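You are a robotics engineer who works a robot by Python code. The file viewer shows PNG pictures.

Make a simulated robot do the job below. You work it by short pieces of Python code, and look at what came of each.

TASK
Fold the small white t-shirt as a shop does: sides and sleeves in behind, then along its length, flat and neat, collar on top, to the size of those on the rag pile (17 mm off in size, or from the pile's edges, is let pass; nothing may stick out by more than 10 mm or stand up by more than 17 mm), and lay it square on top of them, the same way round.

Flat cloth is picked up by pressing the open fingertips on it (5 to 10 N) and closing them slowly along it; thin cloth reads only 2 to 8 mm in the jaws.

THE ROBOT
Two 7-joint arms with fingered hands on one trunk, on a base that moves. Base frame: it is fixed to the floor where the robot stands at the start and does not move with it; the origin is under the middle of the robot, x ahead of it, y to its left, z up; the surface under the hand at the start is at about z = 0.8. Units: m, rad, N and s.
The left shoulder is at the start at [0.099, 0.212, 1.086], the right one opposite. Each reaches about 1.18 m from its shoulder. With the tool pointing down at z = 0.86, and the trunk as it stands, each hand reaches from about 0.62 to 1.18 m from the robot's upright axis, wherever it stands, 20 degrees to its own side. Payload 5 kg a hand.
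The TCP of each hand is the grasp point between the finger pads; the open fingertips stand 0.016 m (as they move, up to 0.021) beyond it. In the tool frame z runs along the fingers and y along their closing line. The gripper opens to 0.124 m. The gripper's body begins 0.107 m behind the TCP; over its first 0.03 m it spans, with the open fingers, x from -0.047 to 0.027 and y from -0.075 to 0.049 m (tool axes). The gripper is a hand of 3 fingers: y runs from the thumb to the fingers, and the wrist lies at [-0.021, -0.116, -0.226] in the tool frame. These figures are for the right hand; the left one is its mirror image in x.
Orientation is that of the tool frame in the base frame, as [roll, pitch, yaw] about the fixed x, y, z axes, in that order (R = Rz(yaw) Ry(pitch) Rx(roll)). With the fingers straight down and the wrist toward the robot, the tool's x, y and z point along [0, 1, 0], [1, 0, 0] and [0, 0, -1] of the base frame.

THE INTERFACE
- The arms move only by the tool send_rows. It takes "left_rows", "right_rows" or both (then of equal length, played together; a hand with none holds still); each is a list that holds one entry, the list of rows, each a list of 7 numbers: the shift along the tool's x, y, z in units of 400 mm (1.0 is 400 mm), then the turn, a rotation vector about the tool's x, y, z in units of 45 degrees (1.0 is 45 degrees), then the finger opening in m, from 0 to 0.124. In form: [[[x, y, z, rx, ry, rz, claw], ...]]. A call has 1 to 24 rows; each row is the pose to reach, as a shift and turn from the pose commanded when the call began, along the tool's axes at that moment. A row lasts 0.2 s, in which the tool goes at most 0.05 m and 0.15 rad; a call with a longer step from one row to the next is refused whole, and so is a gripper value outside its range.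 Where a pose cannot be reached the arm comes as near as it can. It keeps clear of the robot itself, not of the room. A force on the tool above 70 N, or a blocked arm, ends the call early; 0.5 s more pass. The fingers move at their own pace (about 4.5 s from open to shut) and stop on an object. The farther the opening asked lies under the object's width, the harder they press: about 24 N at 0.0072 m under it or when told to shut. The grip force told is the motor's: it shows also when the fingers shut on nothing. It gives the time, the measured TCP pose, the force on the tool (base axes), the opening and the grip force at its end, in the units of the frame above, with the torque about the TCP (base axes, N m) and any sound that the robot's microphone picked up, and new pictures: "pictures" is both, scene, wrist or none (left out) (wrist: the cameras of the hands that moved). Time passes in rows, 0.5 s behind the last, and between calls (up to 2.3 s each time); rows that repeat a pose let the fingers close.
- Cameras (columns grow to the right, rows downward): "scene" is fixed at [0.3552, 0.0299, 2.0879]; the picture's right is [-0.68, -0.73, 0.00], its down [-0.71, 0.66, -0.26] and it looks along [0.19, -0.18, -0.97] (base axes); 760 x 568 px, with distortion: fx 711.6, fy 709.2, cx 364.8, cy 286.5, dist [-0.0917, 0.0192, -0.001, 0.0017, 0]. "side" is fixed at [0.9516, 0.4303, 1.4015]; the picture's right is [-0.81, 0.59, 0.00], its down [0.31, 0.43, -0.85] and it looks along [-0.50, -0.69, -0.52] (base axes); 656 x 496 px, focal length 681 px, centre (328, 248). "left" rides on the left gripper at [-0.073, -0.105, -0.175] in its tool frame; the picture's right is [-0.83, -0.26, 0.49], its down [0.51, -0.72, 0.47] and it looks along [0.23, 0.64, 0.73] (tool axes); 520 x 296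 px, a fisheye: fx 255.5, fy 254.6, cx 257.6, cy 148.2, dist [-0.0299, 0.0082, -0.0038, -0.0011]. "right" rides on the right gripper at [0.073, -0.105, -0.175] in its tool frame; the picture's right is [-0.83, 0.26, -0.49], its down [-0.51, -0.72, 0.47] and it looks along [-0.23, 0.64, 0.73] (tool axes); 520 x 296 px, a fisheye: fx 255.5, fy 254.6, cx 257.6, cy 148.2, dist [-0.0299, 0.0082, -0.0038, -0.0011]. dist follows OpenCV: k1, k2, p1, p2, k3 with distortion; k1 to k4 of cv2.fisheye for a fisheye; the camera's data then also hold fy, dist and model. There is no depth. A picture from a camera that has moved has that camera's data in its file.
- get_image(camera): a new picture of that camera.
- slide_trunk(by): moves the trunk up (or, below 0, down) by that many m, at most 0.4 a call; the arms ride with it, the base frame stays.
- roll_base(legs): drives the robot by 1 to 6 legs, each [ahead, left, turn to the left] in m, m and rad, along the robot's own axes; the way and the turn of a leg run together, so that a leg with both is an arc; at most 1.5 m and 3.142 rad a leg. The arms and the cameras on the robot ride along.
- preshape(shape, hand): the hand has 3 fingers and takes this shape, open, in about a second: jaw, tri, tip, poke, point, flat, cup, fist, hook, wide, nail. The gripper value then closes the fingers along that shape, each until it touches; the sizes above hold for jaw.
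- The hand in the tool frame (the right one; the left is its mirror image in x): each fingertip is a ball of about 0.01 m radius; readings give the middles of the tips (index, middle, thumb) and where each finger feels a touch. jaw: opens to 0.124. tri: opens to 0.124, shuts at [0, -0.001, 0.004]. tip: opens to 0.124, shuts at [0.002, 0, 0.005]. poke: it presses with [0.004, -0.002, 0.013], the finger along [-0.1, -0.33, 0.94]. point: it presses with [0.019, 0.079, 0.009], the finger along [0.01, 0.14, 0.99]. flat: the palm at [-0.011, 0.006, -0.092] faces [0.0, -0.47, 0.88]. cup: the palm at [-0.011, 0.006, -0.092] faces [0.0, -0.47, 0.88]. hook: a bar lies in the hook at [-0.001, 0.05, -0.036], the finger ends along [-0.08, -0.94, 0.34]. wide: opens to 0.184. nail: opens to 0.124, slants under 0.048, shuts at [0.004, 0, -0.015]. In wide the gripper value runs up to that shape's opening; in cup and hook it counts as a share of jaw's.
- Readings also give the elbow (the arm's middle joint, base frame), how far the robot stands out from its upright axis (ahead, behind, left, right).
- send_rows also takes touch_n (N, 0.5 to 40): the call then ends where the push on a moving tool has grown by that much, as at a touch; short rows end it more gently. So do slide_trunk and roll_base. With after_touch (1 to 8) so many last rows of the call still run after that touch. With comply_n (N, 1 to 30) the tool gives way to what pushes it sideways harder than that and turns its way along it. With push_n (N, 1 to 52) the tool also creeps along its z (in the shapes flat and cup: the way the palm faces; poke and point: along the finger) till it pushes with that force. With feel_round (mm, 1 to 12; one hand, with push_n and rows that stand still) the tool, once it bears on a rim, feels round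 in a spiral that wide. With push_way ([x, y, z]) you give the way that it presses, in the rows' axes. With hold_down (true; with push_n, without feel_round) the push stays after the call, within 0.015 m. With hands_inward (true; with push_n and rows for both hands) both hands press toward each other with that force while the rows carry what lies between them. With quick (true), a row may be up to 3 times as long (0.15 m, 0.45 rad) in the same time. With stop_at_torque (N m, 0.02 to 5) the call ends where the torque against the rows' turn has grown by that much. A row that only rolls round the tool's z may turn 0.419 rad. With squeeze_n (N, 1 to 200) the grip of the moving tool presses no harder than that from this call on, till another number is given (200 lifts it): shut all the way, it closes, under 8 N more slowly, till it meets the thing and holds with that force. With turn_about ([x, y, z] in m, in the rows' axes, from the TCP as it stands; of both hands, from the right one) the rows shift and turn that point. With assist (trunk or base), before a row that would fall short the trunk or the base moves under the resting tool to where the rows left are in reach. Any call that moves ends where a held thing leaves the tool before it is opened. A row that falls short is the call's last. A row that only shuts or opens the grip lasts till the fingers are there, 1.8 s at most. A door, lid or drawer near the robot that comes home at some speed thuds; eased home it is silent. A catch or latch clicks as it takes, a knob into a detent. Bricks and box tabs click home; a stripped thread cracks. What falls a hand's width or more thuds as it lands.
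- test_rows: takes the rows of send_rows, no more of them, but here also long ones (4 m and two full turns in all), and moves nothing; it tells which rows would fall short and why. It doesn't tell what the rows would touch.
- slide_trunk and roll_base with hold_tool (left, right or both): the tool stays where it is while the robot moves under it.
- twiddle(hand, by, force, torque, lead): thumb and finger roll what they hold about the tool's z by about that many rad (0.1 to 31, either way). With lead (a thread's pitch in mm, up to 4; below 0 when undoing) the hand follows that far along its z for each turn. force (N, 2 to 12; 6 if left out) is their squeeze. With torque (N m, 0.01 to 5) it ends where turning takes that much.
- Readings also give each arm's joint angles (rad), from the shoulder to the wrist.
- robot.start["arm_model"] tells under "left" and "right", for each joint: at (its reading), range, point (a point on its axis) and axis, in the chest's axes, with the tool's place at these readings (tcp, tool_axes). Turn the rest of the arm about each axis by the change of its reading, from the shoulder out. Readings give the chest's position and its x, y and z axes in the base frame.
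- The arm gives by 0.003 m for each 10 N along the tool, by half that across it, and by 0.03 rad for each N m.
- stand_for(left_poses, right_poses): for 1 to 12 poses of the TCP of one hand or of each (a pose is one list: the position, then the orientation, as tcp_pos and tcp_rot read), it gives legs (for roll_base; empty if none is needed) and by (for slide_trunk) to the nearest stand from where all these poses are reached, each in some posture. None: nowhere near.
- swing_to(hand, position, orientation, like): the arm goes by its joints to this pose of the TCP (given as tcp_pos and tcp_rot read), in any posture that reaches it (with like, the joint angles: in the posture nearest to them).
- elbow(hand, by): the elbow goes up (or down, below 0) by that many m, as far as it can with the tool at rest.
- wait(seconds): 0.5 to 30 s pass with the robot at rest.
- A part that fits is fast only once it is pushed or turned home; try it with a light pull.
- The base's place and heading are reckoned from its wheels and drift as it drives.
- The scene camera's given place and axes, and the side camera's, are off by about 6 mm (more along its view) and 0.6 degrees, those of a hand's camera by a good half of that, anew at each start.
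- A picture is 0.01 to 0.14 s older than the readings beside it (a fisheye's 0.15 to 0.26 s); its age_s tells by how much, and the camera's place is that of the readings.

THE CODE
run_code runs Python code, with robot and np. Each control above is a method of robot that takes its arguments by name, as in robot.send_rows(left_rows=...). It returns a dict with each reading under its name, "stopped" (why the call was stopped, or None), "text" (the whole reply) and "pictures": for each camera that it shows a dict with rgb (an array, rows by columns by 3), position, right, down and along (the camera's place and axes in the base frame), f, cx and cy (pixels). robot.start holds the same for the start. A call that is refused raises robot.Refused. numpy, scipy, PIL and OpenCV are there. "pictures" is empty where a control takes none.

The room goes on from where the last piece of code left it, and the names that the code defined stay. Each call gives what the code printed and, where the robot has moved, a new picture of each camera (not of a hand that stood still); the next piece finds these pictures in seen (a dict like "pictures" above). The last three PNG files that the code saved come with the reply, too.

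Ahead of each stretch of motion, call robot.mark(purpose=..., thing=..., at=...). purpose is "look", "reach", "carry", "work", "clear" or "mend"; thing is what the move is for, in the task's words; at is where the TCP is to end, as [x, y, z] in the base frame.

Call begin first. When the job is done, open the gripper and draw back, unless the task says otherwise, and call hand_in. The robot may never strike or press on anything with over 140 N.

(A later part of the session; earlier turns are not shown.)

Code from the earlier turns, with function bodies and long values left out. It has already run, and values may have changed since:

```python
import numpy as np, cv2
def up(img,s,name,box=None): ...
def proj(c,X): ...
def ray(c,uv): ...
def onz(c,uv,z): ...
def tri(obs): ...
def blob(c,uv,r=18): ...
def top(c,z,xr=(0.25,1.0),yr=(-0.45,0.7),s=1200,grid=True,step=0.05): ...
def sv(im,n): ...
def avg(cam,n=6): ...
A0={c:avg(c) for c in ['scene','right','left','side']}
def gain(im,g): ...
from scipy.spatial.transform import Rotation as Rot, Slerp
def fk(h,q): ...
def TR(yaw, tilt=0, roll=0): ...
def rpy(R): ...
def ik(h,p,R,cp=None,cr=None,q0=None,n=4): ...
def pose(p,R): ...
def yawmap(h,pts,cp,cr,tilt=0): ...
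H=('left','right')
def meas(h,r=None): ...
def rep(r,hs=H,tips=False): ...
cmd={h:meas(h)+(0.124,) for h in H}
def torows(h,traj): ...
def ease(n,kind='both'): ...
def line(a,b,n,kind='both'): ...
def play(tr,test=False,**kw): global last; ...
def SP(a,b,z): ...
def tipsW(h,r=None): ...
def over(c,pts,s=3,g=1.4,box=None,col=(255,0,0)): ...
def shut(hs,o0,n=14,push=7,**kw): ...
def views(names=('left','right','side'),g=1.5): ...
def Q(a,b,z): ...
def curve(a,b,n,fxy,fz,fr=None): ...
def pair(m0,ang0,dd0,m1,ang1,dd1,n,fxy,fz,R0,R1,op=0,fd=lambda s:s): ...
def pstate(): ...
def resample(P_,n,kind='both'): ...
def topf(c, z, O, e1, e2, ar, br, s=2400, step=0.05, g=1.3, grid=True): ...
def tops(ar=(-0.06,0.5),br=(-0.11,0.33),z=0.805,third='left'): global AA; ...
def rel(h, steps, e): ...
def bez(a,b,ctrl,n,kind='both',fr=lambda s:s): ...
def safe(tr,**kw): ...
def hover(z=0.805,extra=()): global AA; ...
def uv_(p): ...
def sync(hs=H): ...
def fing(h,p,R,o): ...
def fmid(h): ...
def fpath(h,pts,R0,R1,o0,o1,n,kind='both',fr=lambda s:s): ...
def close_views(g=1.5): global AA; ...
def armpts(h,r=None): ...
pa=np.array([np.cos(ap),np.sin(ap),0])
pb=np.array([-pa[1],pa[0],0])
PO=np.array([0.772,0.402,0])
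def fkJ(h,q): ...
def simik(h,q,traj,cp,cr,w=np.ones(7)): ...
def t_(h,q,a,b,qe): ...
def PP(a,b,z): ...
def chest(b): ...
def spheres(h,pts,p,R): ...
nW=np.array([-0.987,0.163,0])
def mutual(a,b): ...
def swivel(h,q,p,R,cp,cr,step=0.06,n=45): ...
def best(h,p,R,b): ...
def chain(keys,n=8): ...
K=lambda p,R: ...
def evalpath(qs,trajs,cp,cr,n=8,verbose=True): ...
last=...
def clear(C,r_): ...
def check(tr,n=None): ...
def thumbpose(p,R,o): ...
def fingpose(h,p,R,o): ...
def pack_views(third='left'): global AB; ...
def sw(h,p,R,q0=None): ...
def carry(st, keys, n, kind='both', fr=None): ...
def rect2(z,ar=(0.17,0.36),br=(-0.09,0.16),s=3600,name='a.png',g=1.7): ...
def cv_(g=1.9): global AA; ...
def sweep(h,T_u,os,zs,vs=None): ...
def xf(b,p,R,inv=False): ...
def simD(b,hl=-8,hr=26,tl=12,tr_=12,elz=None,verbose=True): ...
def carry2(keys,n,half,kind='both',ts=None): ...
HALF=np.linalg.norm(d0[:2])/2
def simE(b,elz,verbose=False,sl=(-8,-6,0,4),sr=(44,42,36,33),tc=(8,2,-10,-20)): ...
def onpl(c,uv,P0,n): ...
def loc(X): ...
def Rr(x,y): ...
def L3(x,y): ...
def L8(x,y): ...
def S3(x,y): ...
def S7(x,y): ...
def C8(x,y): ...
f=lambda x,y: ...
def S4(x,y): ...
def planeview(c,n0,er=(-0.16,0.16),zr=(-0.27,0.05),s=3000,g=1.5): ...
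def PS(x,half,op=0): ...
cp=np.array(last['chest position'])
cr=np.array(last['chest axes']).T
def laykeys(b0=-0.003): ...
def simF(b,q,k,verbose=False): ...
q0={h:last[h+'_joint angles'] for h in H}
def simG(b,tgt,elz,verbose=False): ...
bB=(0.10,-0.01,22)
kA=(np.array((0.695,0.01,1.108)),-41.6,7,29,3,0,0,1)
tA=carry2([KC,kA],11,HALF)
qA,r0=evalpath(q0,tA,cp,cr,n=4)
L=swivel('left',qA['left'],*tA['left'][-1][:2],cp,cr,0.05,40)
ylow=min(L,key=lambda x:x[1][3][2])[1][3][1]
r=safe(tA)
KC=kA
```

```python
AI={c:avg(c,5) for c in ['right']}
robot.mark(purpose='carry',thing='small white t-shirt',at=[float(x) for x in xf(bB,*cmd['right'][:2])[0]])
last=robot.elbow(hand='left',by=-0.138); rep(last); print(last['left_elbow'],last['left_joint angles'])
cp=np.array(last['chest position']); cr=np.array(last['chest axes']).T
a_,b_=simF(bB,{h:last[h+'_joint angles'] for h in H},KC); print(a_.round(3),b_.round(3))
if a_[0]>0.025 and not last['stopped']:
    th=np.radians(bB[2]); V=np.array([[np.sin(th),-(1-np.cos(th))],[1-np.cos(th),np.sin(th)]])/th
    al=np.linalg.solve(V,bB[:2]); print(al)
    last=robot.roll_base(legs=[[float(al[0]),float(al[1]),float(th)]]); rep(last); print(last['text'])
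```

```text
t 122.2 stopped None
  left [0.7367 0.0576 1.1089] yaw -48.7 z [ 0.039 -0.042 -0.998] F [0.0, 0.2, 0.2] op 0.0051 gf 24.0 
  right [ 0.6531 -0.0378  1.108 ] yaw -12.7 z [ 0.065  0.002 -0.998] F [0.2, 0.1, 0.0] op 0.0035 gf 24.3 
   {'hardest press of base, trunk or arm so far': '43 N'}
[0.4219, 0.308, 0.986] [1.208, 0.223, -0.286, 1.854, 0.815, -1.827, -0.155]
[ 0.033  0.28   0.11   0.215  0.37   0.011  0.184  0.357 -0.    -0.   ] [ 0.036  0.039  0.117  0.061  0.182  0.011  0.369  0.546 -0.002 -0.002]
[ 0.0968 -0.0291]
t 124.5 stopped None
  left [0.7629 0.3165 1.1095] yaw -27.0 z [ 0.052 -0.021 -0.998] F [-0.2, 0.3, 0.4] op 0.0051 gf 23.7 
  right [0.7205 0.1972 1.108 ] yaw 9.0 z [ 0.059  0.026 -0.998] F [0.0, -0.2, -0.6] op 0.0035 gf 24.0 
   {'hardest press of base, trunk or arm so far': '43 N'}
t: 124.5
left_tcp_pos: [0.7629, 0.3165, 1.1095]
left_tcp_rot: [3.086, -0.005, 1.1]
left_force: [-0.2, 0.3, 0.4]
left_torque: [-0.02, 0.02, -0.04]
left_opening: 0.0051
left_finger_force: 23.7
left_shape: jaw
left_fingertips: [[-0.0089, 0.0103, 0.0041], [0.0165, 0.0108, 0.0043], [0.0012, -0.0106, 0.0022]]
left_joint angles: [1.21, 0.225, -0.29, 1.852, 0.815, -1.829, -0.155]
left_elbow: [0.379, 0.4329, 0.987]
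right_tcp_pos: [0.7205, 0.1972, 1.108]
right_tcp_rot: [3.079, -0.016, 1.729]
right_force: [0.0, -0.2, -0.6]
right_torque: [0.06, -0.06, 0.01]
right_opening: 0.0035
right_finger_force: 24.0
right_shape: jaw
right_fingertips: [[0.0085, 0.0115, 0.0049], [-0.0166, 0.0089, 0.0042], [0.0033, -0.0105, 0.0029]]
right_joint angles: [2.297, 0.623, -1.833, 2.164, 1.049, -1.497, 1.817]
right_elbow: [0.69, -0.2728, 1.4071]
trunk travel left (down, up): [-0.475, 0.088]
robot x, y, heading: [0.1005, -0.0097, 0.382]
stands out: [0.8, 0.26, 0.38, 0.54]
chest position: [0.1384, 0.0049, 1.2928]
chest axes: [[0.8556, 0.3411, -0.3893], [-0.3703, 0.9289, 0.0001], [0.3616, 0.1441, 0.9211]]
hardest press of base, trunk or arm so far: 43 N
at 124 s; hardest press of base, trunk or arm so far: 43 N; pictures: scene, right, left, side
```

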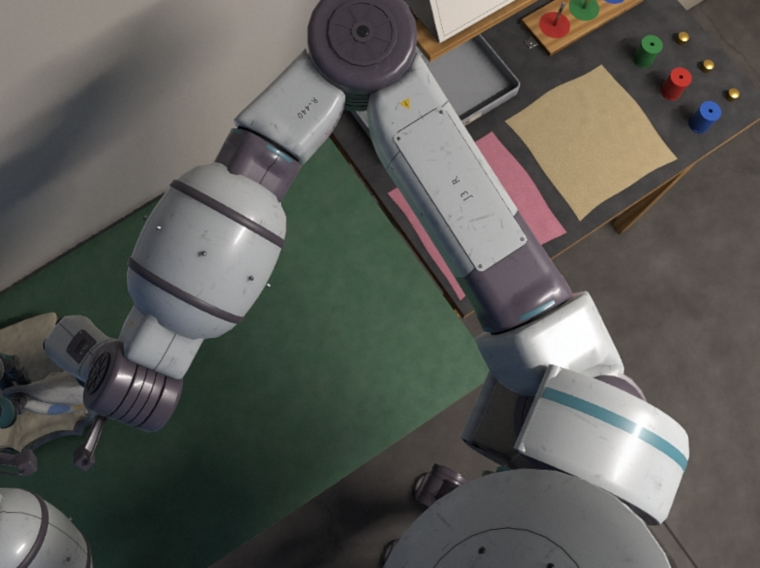

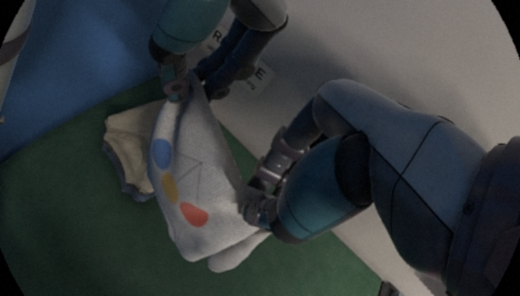

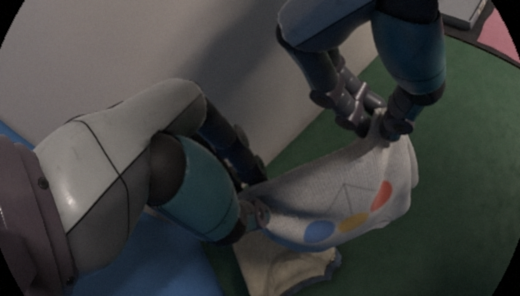

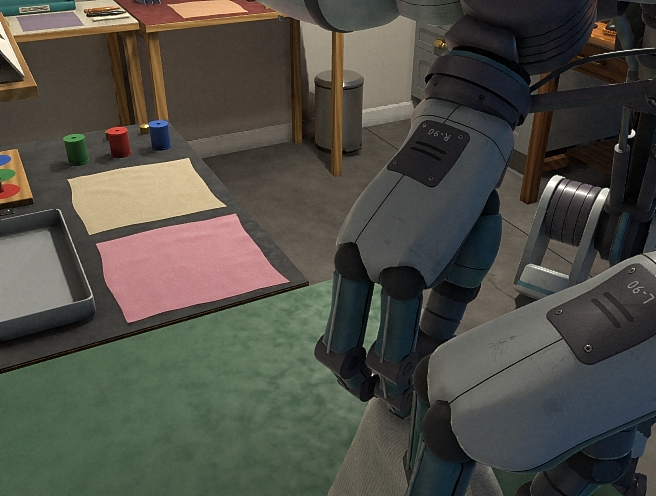

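```python
bN=(0.1005-0.0011,-0.0097+0.0022,np.degrees(0.383))
for h in H:
    p,R=xf(bN,*cmd[h][:2]); pm,Rm=meas(h); print(h,(p-pm).round(4),Rot.from_matrix(R@Rm.T).as_rotvec().round(4))
    cmd[h]=(pm,R,0)
cp=np.array(last['chest position']); cr=np.array(last['chest axes']).T
AA={c:avg(c,8) for c in ['scene','right','left']}
def pv(c,z=0.857,g=2.0,ar=(-0.2,0.16),br=(-0.1,0.3),s=2000): return topf(c,z,PO,-pb,pa,ar,br,s=s,step=0.025,g=g)
sv(np.hstack([pv(AA['left']),pv(AA['right'])]),'a.png')
sv(np.hstack([pv(AI['right']),pv(A0['scene'],g=1.3)]),'b.png')
wl=[np.array([0.71,0.585,0.801])+t*np.array([0.988,-0.153,0]) for t in np.arange(-0.3,0.41,0.05)]+[np.array([1.086,0.276,0.801])+t*np.array([0.163,0.987,0]) for t in np.arange(-0.5,0.26,0.05)]
sv(np.vstack([over(AA[h],wl,s=2,g=2.0) for h in H]),'c.png')
```

```text
left [-0.0015  0.0041 -0.0015] [-0.003   0.0051  0.0056]
right [-0.0013  0.0052  0.    ] [-0.001   0.0016  0.005 ]
at 128 s; hardest press of base, trunk or arm so far: 43 N; pictures: a.png, b.png, c.png
```

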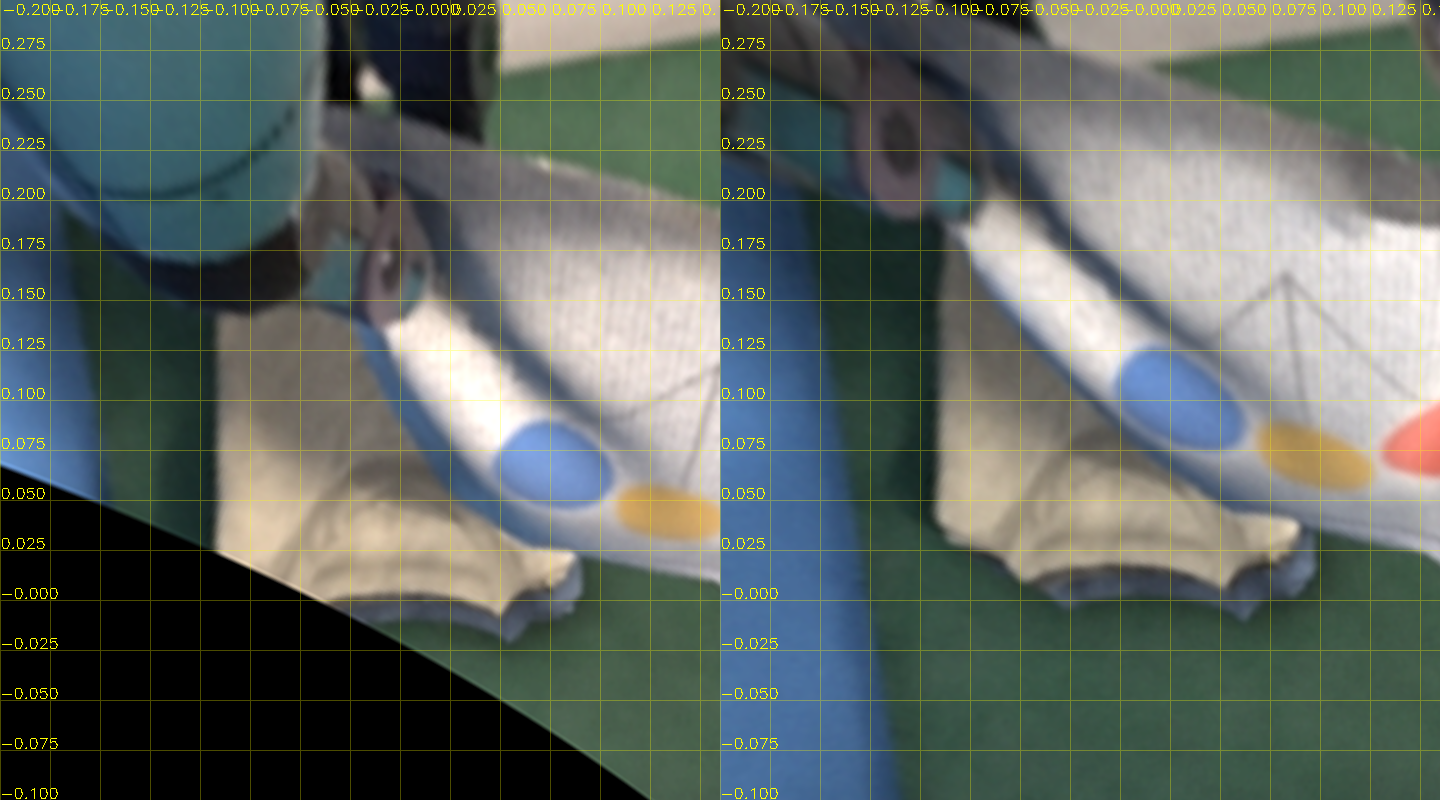

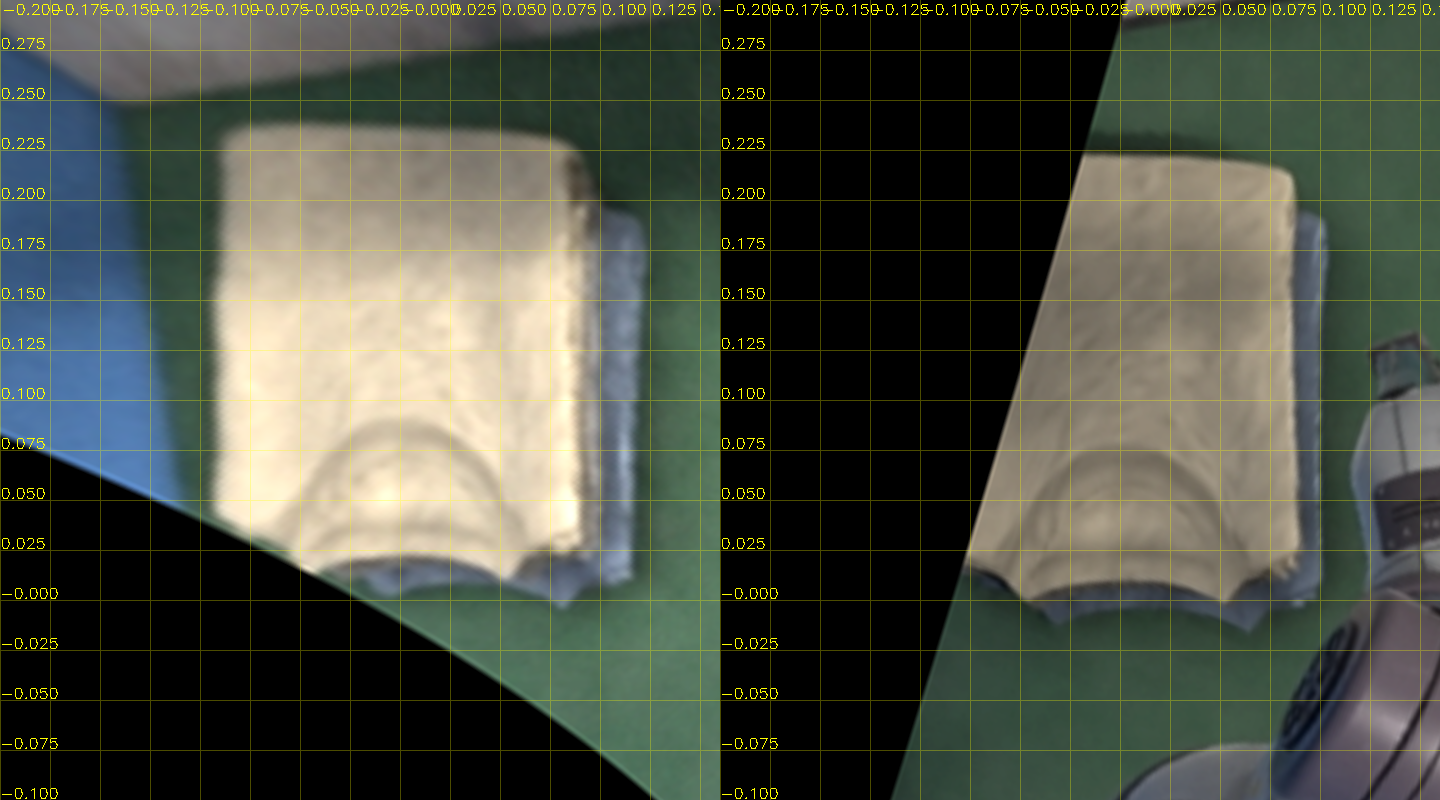

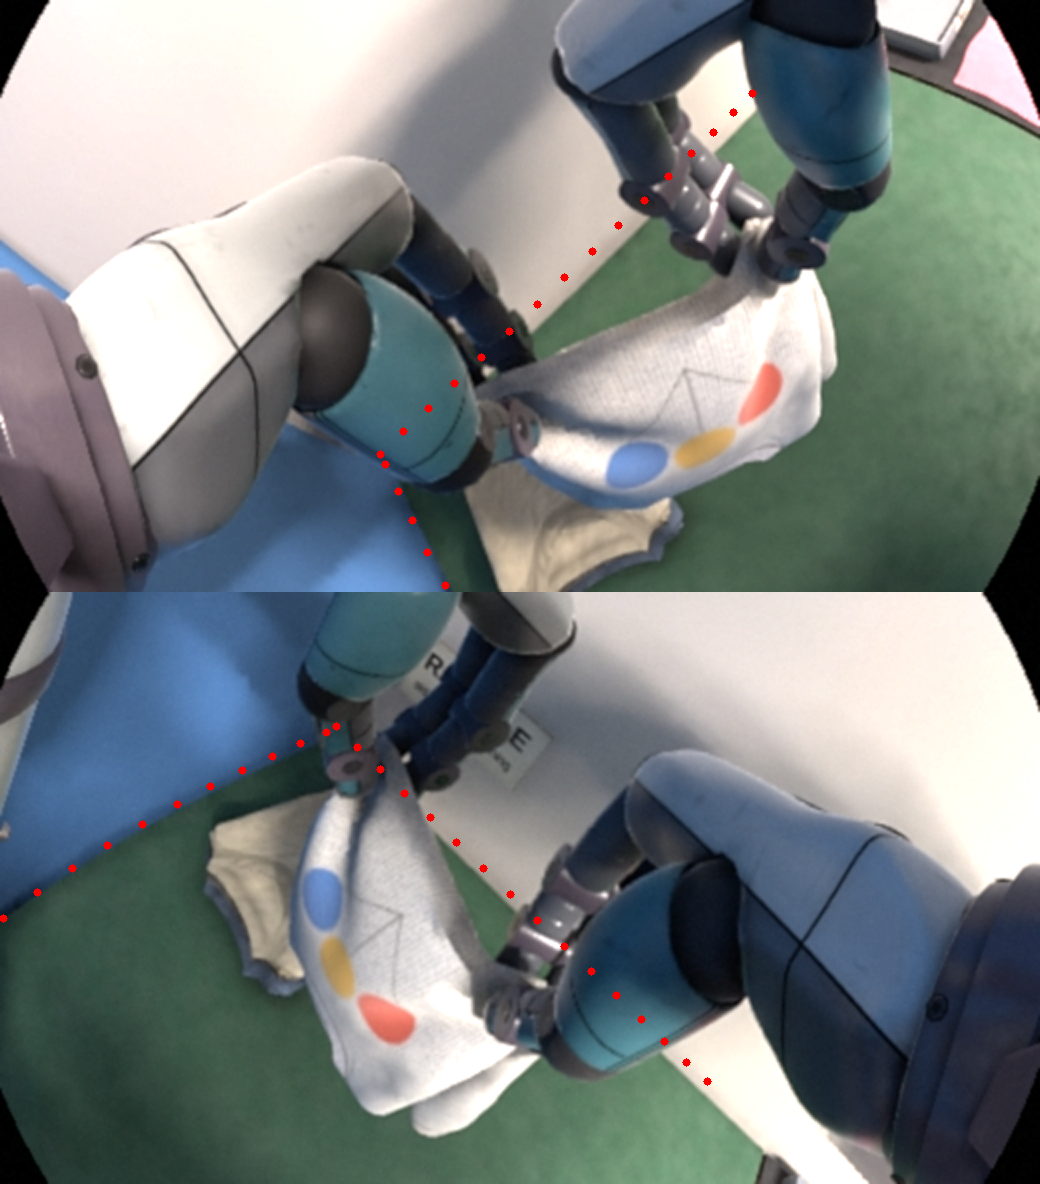

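```python
def onwall(c):
    return [round(float((onz(c,uv,0.801)-[1.086,0.276,0.801])@nW),3) for uv in c['uv']]
print(onwall(dict(AA['left'],uv=[(270,164),(300,132),(368,62)])), onwall(dict(AA['right'],uv=[(235,145),(340,238),(375,277)])))
l,r_=cmd['left'][0],cmd['right'][0]; d=l-r_; hd0=np.degrees(np.arctan2(d[1],d[0]))-90; print(hd0,np.linalg.norm(d))
def hdg(R): return np.degrees(np.arctan2(R[1,1],R[0,1]))
ks=((l+r_)/2,hd0,hd0-hdg(cmd['left'][1]),hdg(cmd['right'][1])-hd0,3,0,0,1)
YAW=-19.6+3.0
def laykeys(b0=0.001):
    return [(PP(-0.025,b0,1.098),YAW,-2,31,3,6,8,12),(PP(0.04,b0,1.046),YAW,-2,31,3,2,7,11),(PP(0.092,b0,1.004),YAW,0,31,3,-3,6,10),(PP(0.14,b0,0.958),YAW,2,30,3,-8,4,7),(PP(0.176,b0,0.919),YAW,4,29,3,-13,3,5),(PP(0.197,b0,0.893),YAW,5,28,3,-17,2,4)]
lk=laykeys()
tB=carry2([ks,lk[0]],12,HALF); qB,r1=evalpath({h:last[h+'_joint angles'] for h in H},tB,cp,cr,n=4)
tD=carry2(lk,16,HALF); qD,r2=evalpath(qB,tD,cp,cr,n=4)
assert r1[:,0].min()>0.028
robot.mark(purpose='carry',thing='small white t-shirt',at=[float(x) for x in tD['right'][-1][0]])
r=safe(tB,touch_n=None) if False else safe(tB); rep(r); print(r['left_elbow'],r['right_elbow']); KC=lk[0]
AA={c:avg(c,6) for c in ['scene','right','left']}
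up(gain(AA['left']['rgb'],2),3,'a.png'); up(gain(AA['right']['rgb'],2),3,'b.png'); up(gain(AA['scene']['rgb'],1.5),5,'c.png',(0,280,200,540))
```

```text
[0.035, 0.028, 0.022] [0.035, 0.018, 0.039]
-19.565545644969205 0.12661950876543474
   Lpanel Lwall Ltab Rwall Rtab mutual mgL mgR errL errR
0 [ 0.086  0.279  0.11   0.216  0.395  0.014  0.184  0.359 -0.    -0.   ] [0.36 0.45 0.98] [ 0.7  -0.24  1.4 ]
1 [ 0.053  0.288  0.117  0.217  0.385  0.013  0.24   0.415 -0.001 -0.   ] [0.34 0.47 0.98] [ 0.7  -0.18  1.4 ]
2 [ 0.03   0.299  0.127  0.222  0.378  0.013  0.318  0.493 -0.    -0.   ] [0.32 0.49 0.98] [ 0.7  -0.15  1.39]
   Lpanel Lwall Ltab Rwall Rtab mutual mgL mgR errL errR
0 [ 0.034  0.236  0.119  0.212  0.329  0.013  0.377  0.553 -0.002 -0.001] [0.35 0.46 0.98] [ 0.71 -0.19  1.35]
1 [ 0.048  0.151  0.118  0.168  0.269  0.015  0.446  0.668 -0.002 -0.002] [0.4  0.43 1.01] [ 0.71 -0.21  1.32]
2 [ 0.05   0.08   0.139  0.096  0.212  0.014  0.492  0.66  -0.002 -0.002] [0.46 0.39 1.06] [ 0.71 -0.2   1.28]
3 [ 0.052  0.052  0.189  0.068  0.185  0.013  0.421  0.664 -0.001 -0.001] [0.49 0.37 1.11] [ 0.71 -0.19  1.26]
t 131.1 stopped None
  left [0.7678 0.4716 1.098 ] yaw -16.2 z [ 0.192  0.092 -0.977] F [-0.2, 0.3, 0.0] op 0.0051 gf 23.8 
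  right [0.7318 0.3512 1.0982] yaw 12.4 z [ 0.213  0.177 -0.961] F [0.2, -0.3, -0.2] op 0.0035 gf 24.5 
   {"left joints allow a turn about the tool's z of": [3.142, -0.698], "right joints allow a turn about the tool's z of": [0.698, -1.222], 'hardest press of base, trunk or arm so far': '43 N'}
[0.3079, 0.5069, 0.9879] [0.7019, -0.147, 1.385]
at 132 s; hardest press of base, trunk or arm so far: 43 N; pictures: scene, right, left, side, a.png, b.png, c.png
```

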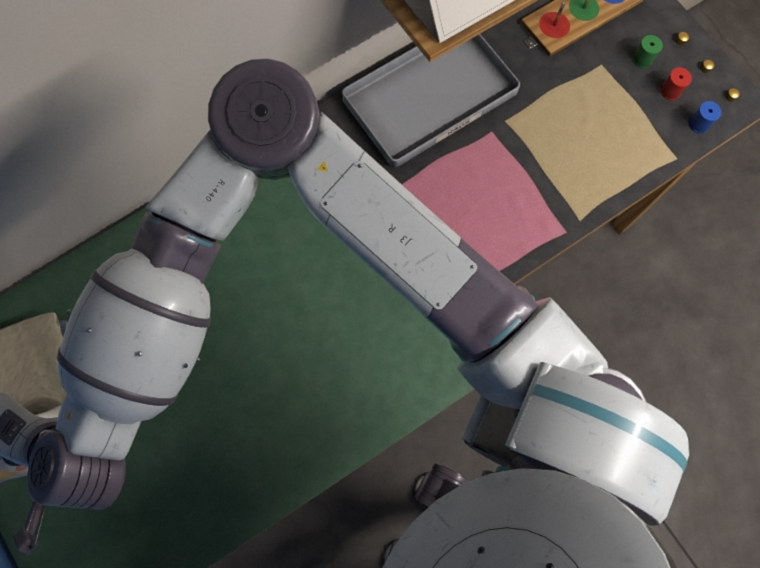

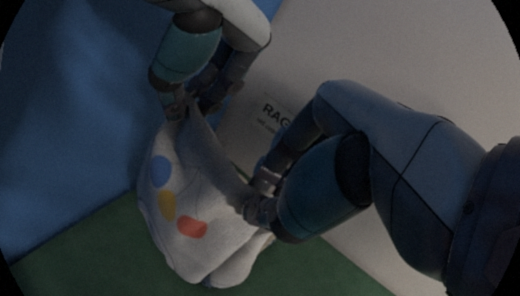

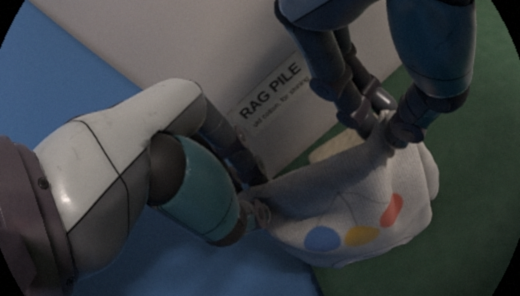

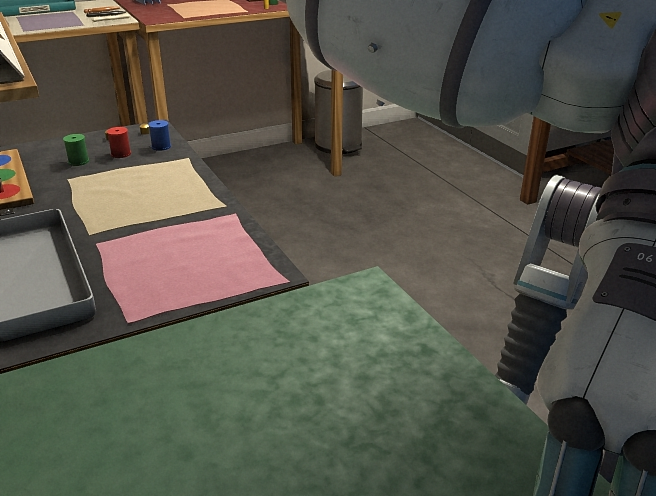

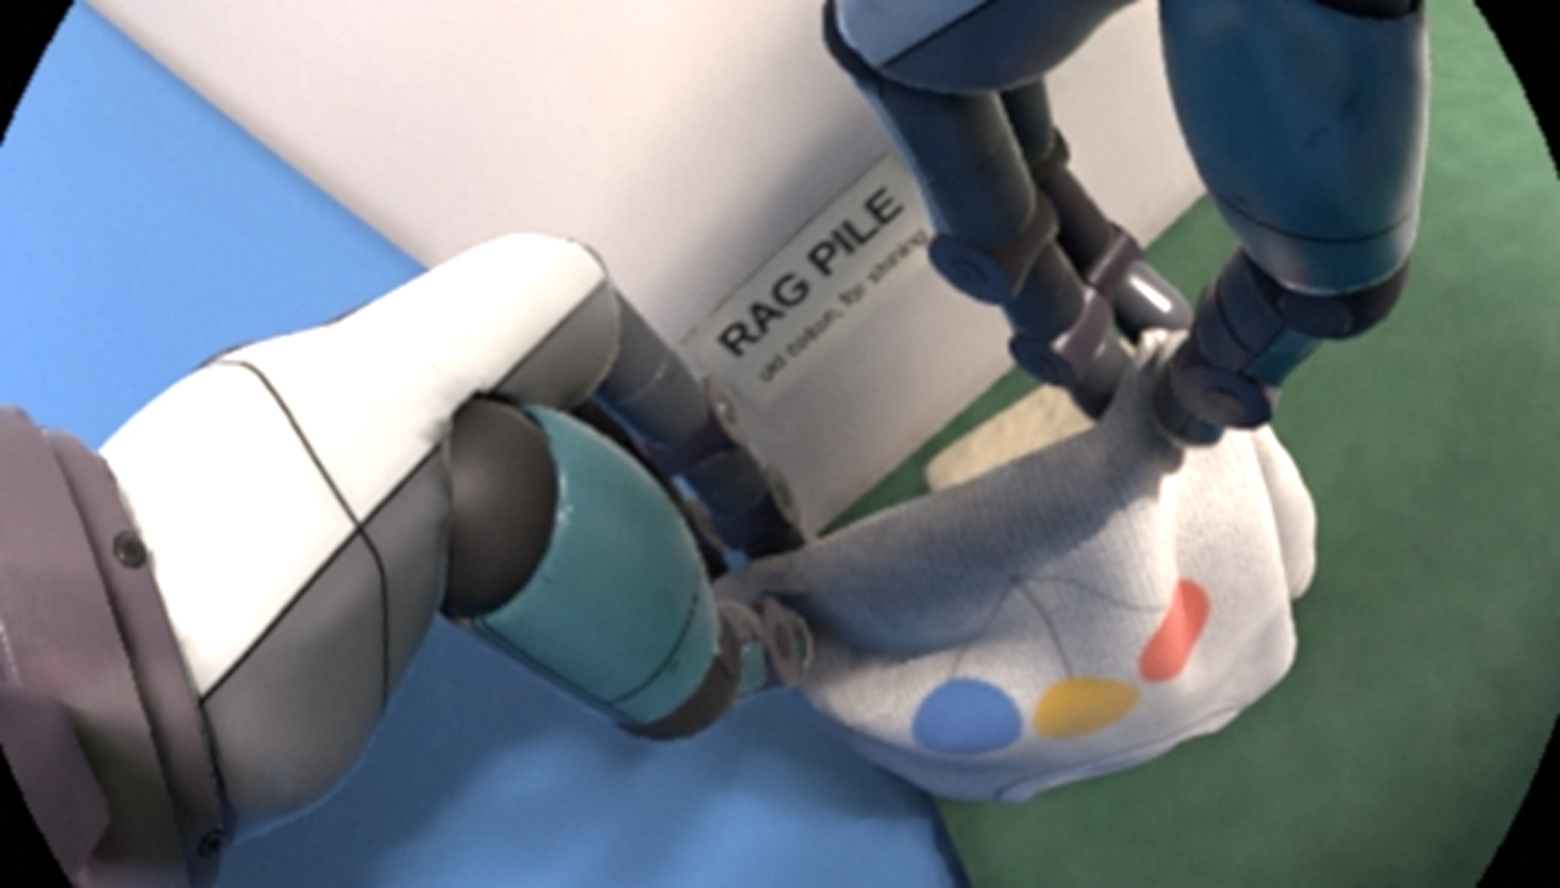

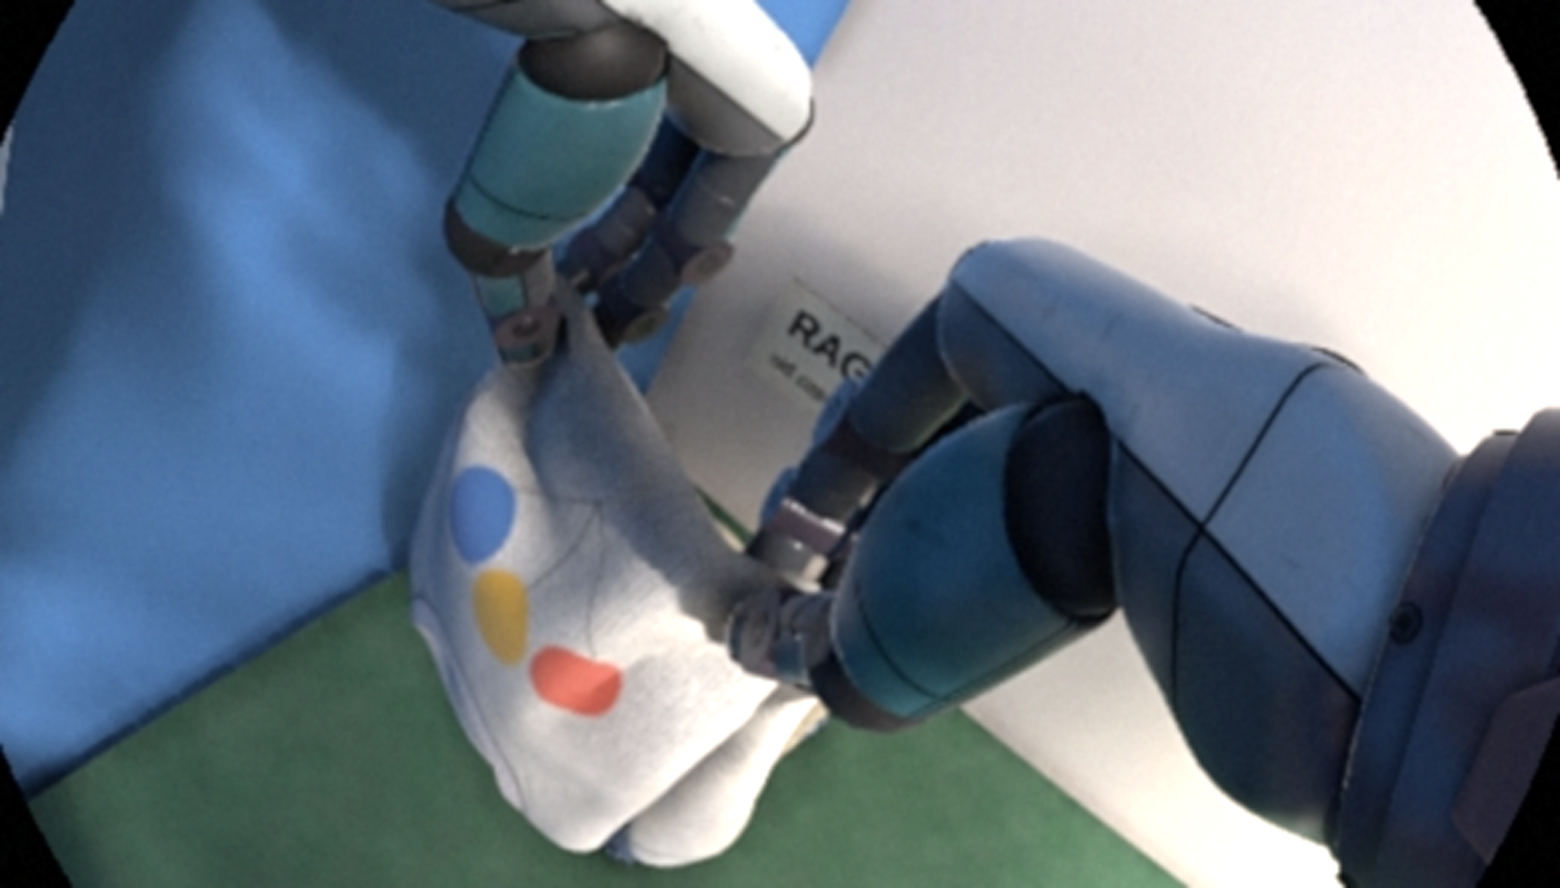

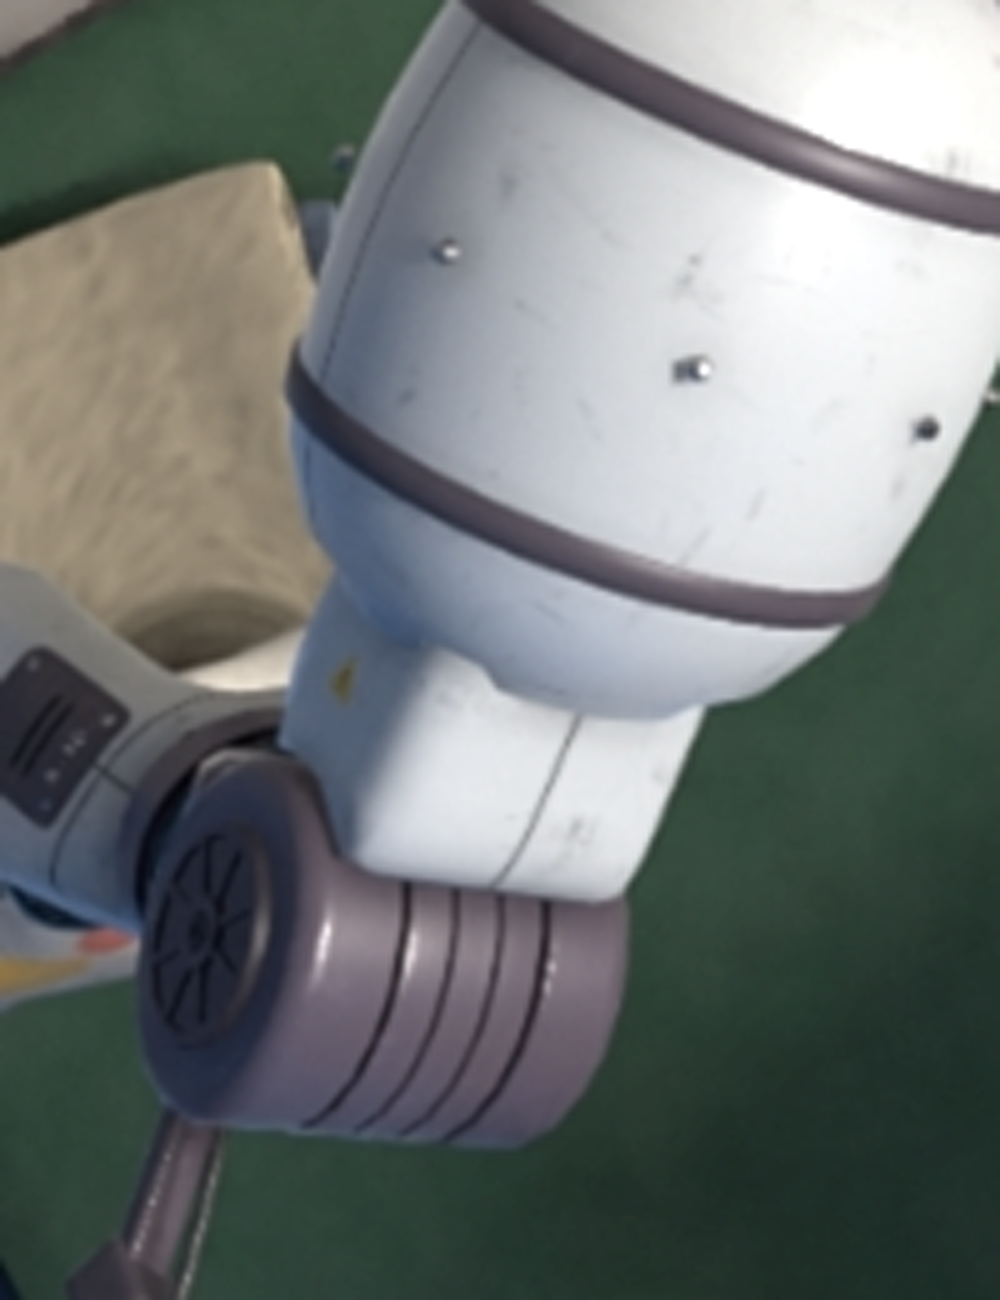

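```python
def ppv(X): return np.array([(X-PO)@pa,(X-PO)@pb,X[2]]).round(4)
wd=lambda X: round(float((X-[1.086,0.276,0.801])@nW),3)
print('table edge',[wd(onz(AA['left'],L3(*uv),0.801)) for uv in [(822,535),(1005,375),(1200,195)]],[wd(onz(AA['right'],L3(*uv),0.801)) for uv in [(965,712),(1180,885)]],[wd(onz(AA['scene'],uv,0.801)) for uv in [(0,295),(150,213),(300,115)]])
X,res=tri([(AA['left'],L3(683,343)),(AA['right'],L3(795,280))]); print('sign corner',X,wd(X),res)
X,res=tri([(AA['left'],L3(728,350)),(AA['right'],L3(792,335))]); print('sign R',X,wd(X),res)
up(gain(AI['right']['rgb'],1.8),6,'a.png',(0,0,200,150))
for k,uv in [('Rhem',(690,865)),('Rhem2',(745,830)),('Rsh',(575,853)),('Rtip',(497,780)),('Ltip',(415,610))]:
    print(k,[ppv(onz(AA['right'],L3(*uv),z)) for z in ((0.895,) if 'hem' in k else (0.88,))])
for k,uv in [('Rhem',(1315,540)),('Rsh',(1295,655)),('Ltip',(1010,803)),('Lsh',(930,795))]:
    print(k,ppv(onz(AA['left'],L3(*uv),0.89)))
```

```text
table edge [0.038, 0.032, 0.028] [0.02, 0.031] [0.022, 0.038, 0.021]
sign corner [1.2348 0.4736 0.9539] -0.115 [array([-0.6, -3.1]), array([-2.8,  1. ])]
sign R [1.4605 0.4718 0.7901] -0.338 [array([-0.4, -1. ]), array([-0.9,  0.5])]
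Rhem [array([ 0.0054, -0.1038,  0.895 ])]
Rhem2 [array([ 0.044 , -0.1083,  0.895 ])]
Rsh [array([-0.0325, -0.0639,  0.88  ])]
Rtip [array([-0.0415, -0.0115,  0.88  ])]
Ltip [array([-0.0245,  0.0945,  0.88  ])]
Rhem [-0.0026 -0.1011  0.89  ]
Rsh [-0.0465 -0.0654  0.89  ]
Ltip [-0.0464  0.0877  0.89  ]
Lsh [-0.0251  0.1289  0.89  ]
at 132 s; hardest press of base, trunk or arm so far: 43 N; pictures: a.png
```

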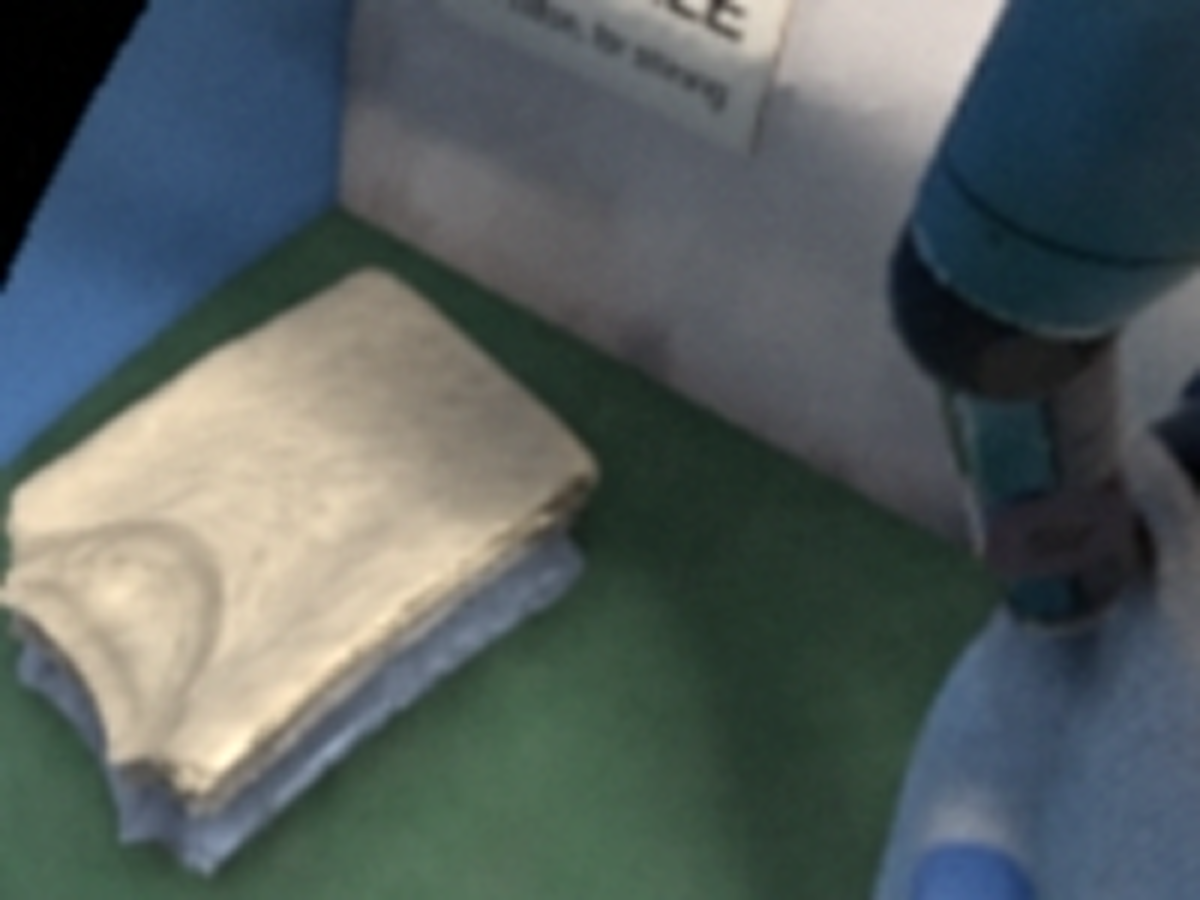

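```python
lk=[KC,(PP(0.002,-0.010,1.069),YAW,-1,31,3,3,5,8),(PP(0.046,-0.011,1.041),YAW,0,31,3,0,4,7),(PP(0.093,-0.008,1.003),YAW,2,30,3,-4,3,5),(PP(0.139,-0.004,0.958),YAW,4,29,3,-9,2,4),(PP(0.174,-0.001,0.920),YAW,5,28,3,-13,1,3),(PP(0.195,0.001,0.895),YAW,6,28,3,-17,0,2)]
tD=carry2(lk,18,HALF); m_=check(tD,3)
assert m_[0]>0.025 and m_[5]>0.006
robot.mark(purpose='carry',thing='small white t-shirt',at=[float(x) for x in tD['right'][-1][0]])
r=safe(tD); rep(r); print(r['left_elbow'],r['right_elbow']); KC=lk[-1]
def pile_views(z=0.872):
    global AA
    AA={c:avg(c,8) for c in ['scene','right','left']}
    sv(np.vstack([cv2.resize(gain(AA[h]['rgb'],2.0),None,fx=2.6,fy=2.6,interpolation=cv2.INTER_CUBIC) for h in H]),'a.png')
    sv(np.hstack([pv(AA[h],z,ar=(-0.15,0.15),br=(-0.06,0.28),s=2400) for h in H]),'b.png')
    sv(pv(AA['scene'],z,g=1.4,ar=(-0.12,0.17),br=(-0.07,0.29),s=3000),'c.png')
pile_views()
```

```text
Lpanel Lwall Ltab Rwall Rtab mutual mgL mgR errL errR
0 [ 0.024  0.286  0.14   0.22   0.361  0.012  0.395  0.543 -0.    -0.   ] [0.32 0.5  0.99] [ 0.7  -0.16  1.38]
1 [ 0.032  0.242  0.131  0.212  0.335  0.012  0.397  0.579 -0.001 -0.001] [0.35 0.48 0.99] [ 0.71 -0.19  1.36]
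2 [ 0.042  0.179  0.13   0.195  0.294  0.012  0.431  0.666 -0.002 -0.002] [0.39 0.45 1.01] [ 0.71 -0.2   1.33]
3 [ 0.043  0.113  0.14   0.129  0.242  0.012  0.486  0.686 -0.002 -0.002] [0.43 0.42 1.04] [ 0.71 -0.2   1.3 ]
4 [ 0.043  0.072  0.17   0.088  0.206  0.013  0.495  0.686 -0.002 -0.002] [0.47 0.4  1.08] [ 0.71 -0.19  1.27]
5 [ 0.041  0.053  0.192  0.069  0.189  0.014  0.438  0.696 -0.001 -0.001] [0.49 0.37 1.11] [ 0.71 -0.19  1.26]
Traceback (most recent call last):
  File "code86", line 3, in <module>
    assert m_[0]>0.025 and m_[5]>0.006
           ^^^^^^^^^^^^^^^^^^^^^^^^^^^
AssertionError
at 132 s; hardest press of base, trunk or arm so far: 43 N; pictures: none, as the robot has not moved
```

```python
now=clear(*spheres('left',armpts('left'),*meas('left')))[0]
_,rows=evalpath({h:last[h+'_joint angles'] for h in H},tD,cp,cr,verbose=False); print(round(now,3),rows[:6,0].round(3))
assert rows[:,0].min()>min(now-0.003,0.022)
def pile_views(z=0.872):
    global AA
    AA={c:avg(c,8) for c in ['scene','right','left']}
    sv(np.vstack([cv2.resize(gain(AA[h]['rgb'],2.0),None,fx=2.6,fy=2.6,interpolation=cv2.INTER_CUBIC) for h in H]),'a.png')
    sv(np.hstack([pv(AA[h],z,ar=(-0.15,0.15),br=(-0.06,0.28),s=2400) for h in H]),'b.png')
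    sv(pv(AA['scene'],z,g=1.4,ar=(-0.12,0.17),br=(-0.07,0.29),s=3000),'c.png')
robot.mark(purpose='carry',thing='small white t-shirt',at=[float(x) for x in tD['right'][-1][0]])
r=safe(tD); rep(r); print(r['left_elbow'],r['right_elbow']); KC=lk[-1]
pile_views()
```

```text
0.023 [0.024 0.026 0.029 0.032 0.035 0.039]
t 136.3 stopped None
  left [0.9749 0.3962 0.8962] yaw -22.9 z [-0.228  0.07  -0.971] F [-0.4, 0.1, 0.4] op 0.0051 gf 24.2 
  right [0.9383 0.2768 0.8956] yaw 12.1 z [-0.212  0.133 -0.968] F [-1.0, 0.1, 1.1] op 0.0032 gf 24.2 
   {"left joints allow a turn about the tool's z of": [0.175, -0.698], "right joints allow a turn about the tool's z of": [0.698, -1.92], 'hardest press of base, trunk or arm so far': '43 N'}
[0.4949, 0.374, 1.1159] [0.7131, -0.188, 1.259]
at 136 s; hardest press of base, trunk or arm so far: 43 N; pictures: scene, right, left, side, a.png, b.png, c.png
```

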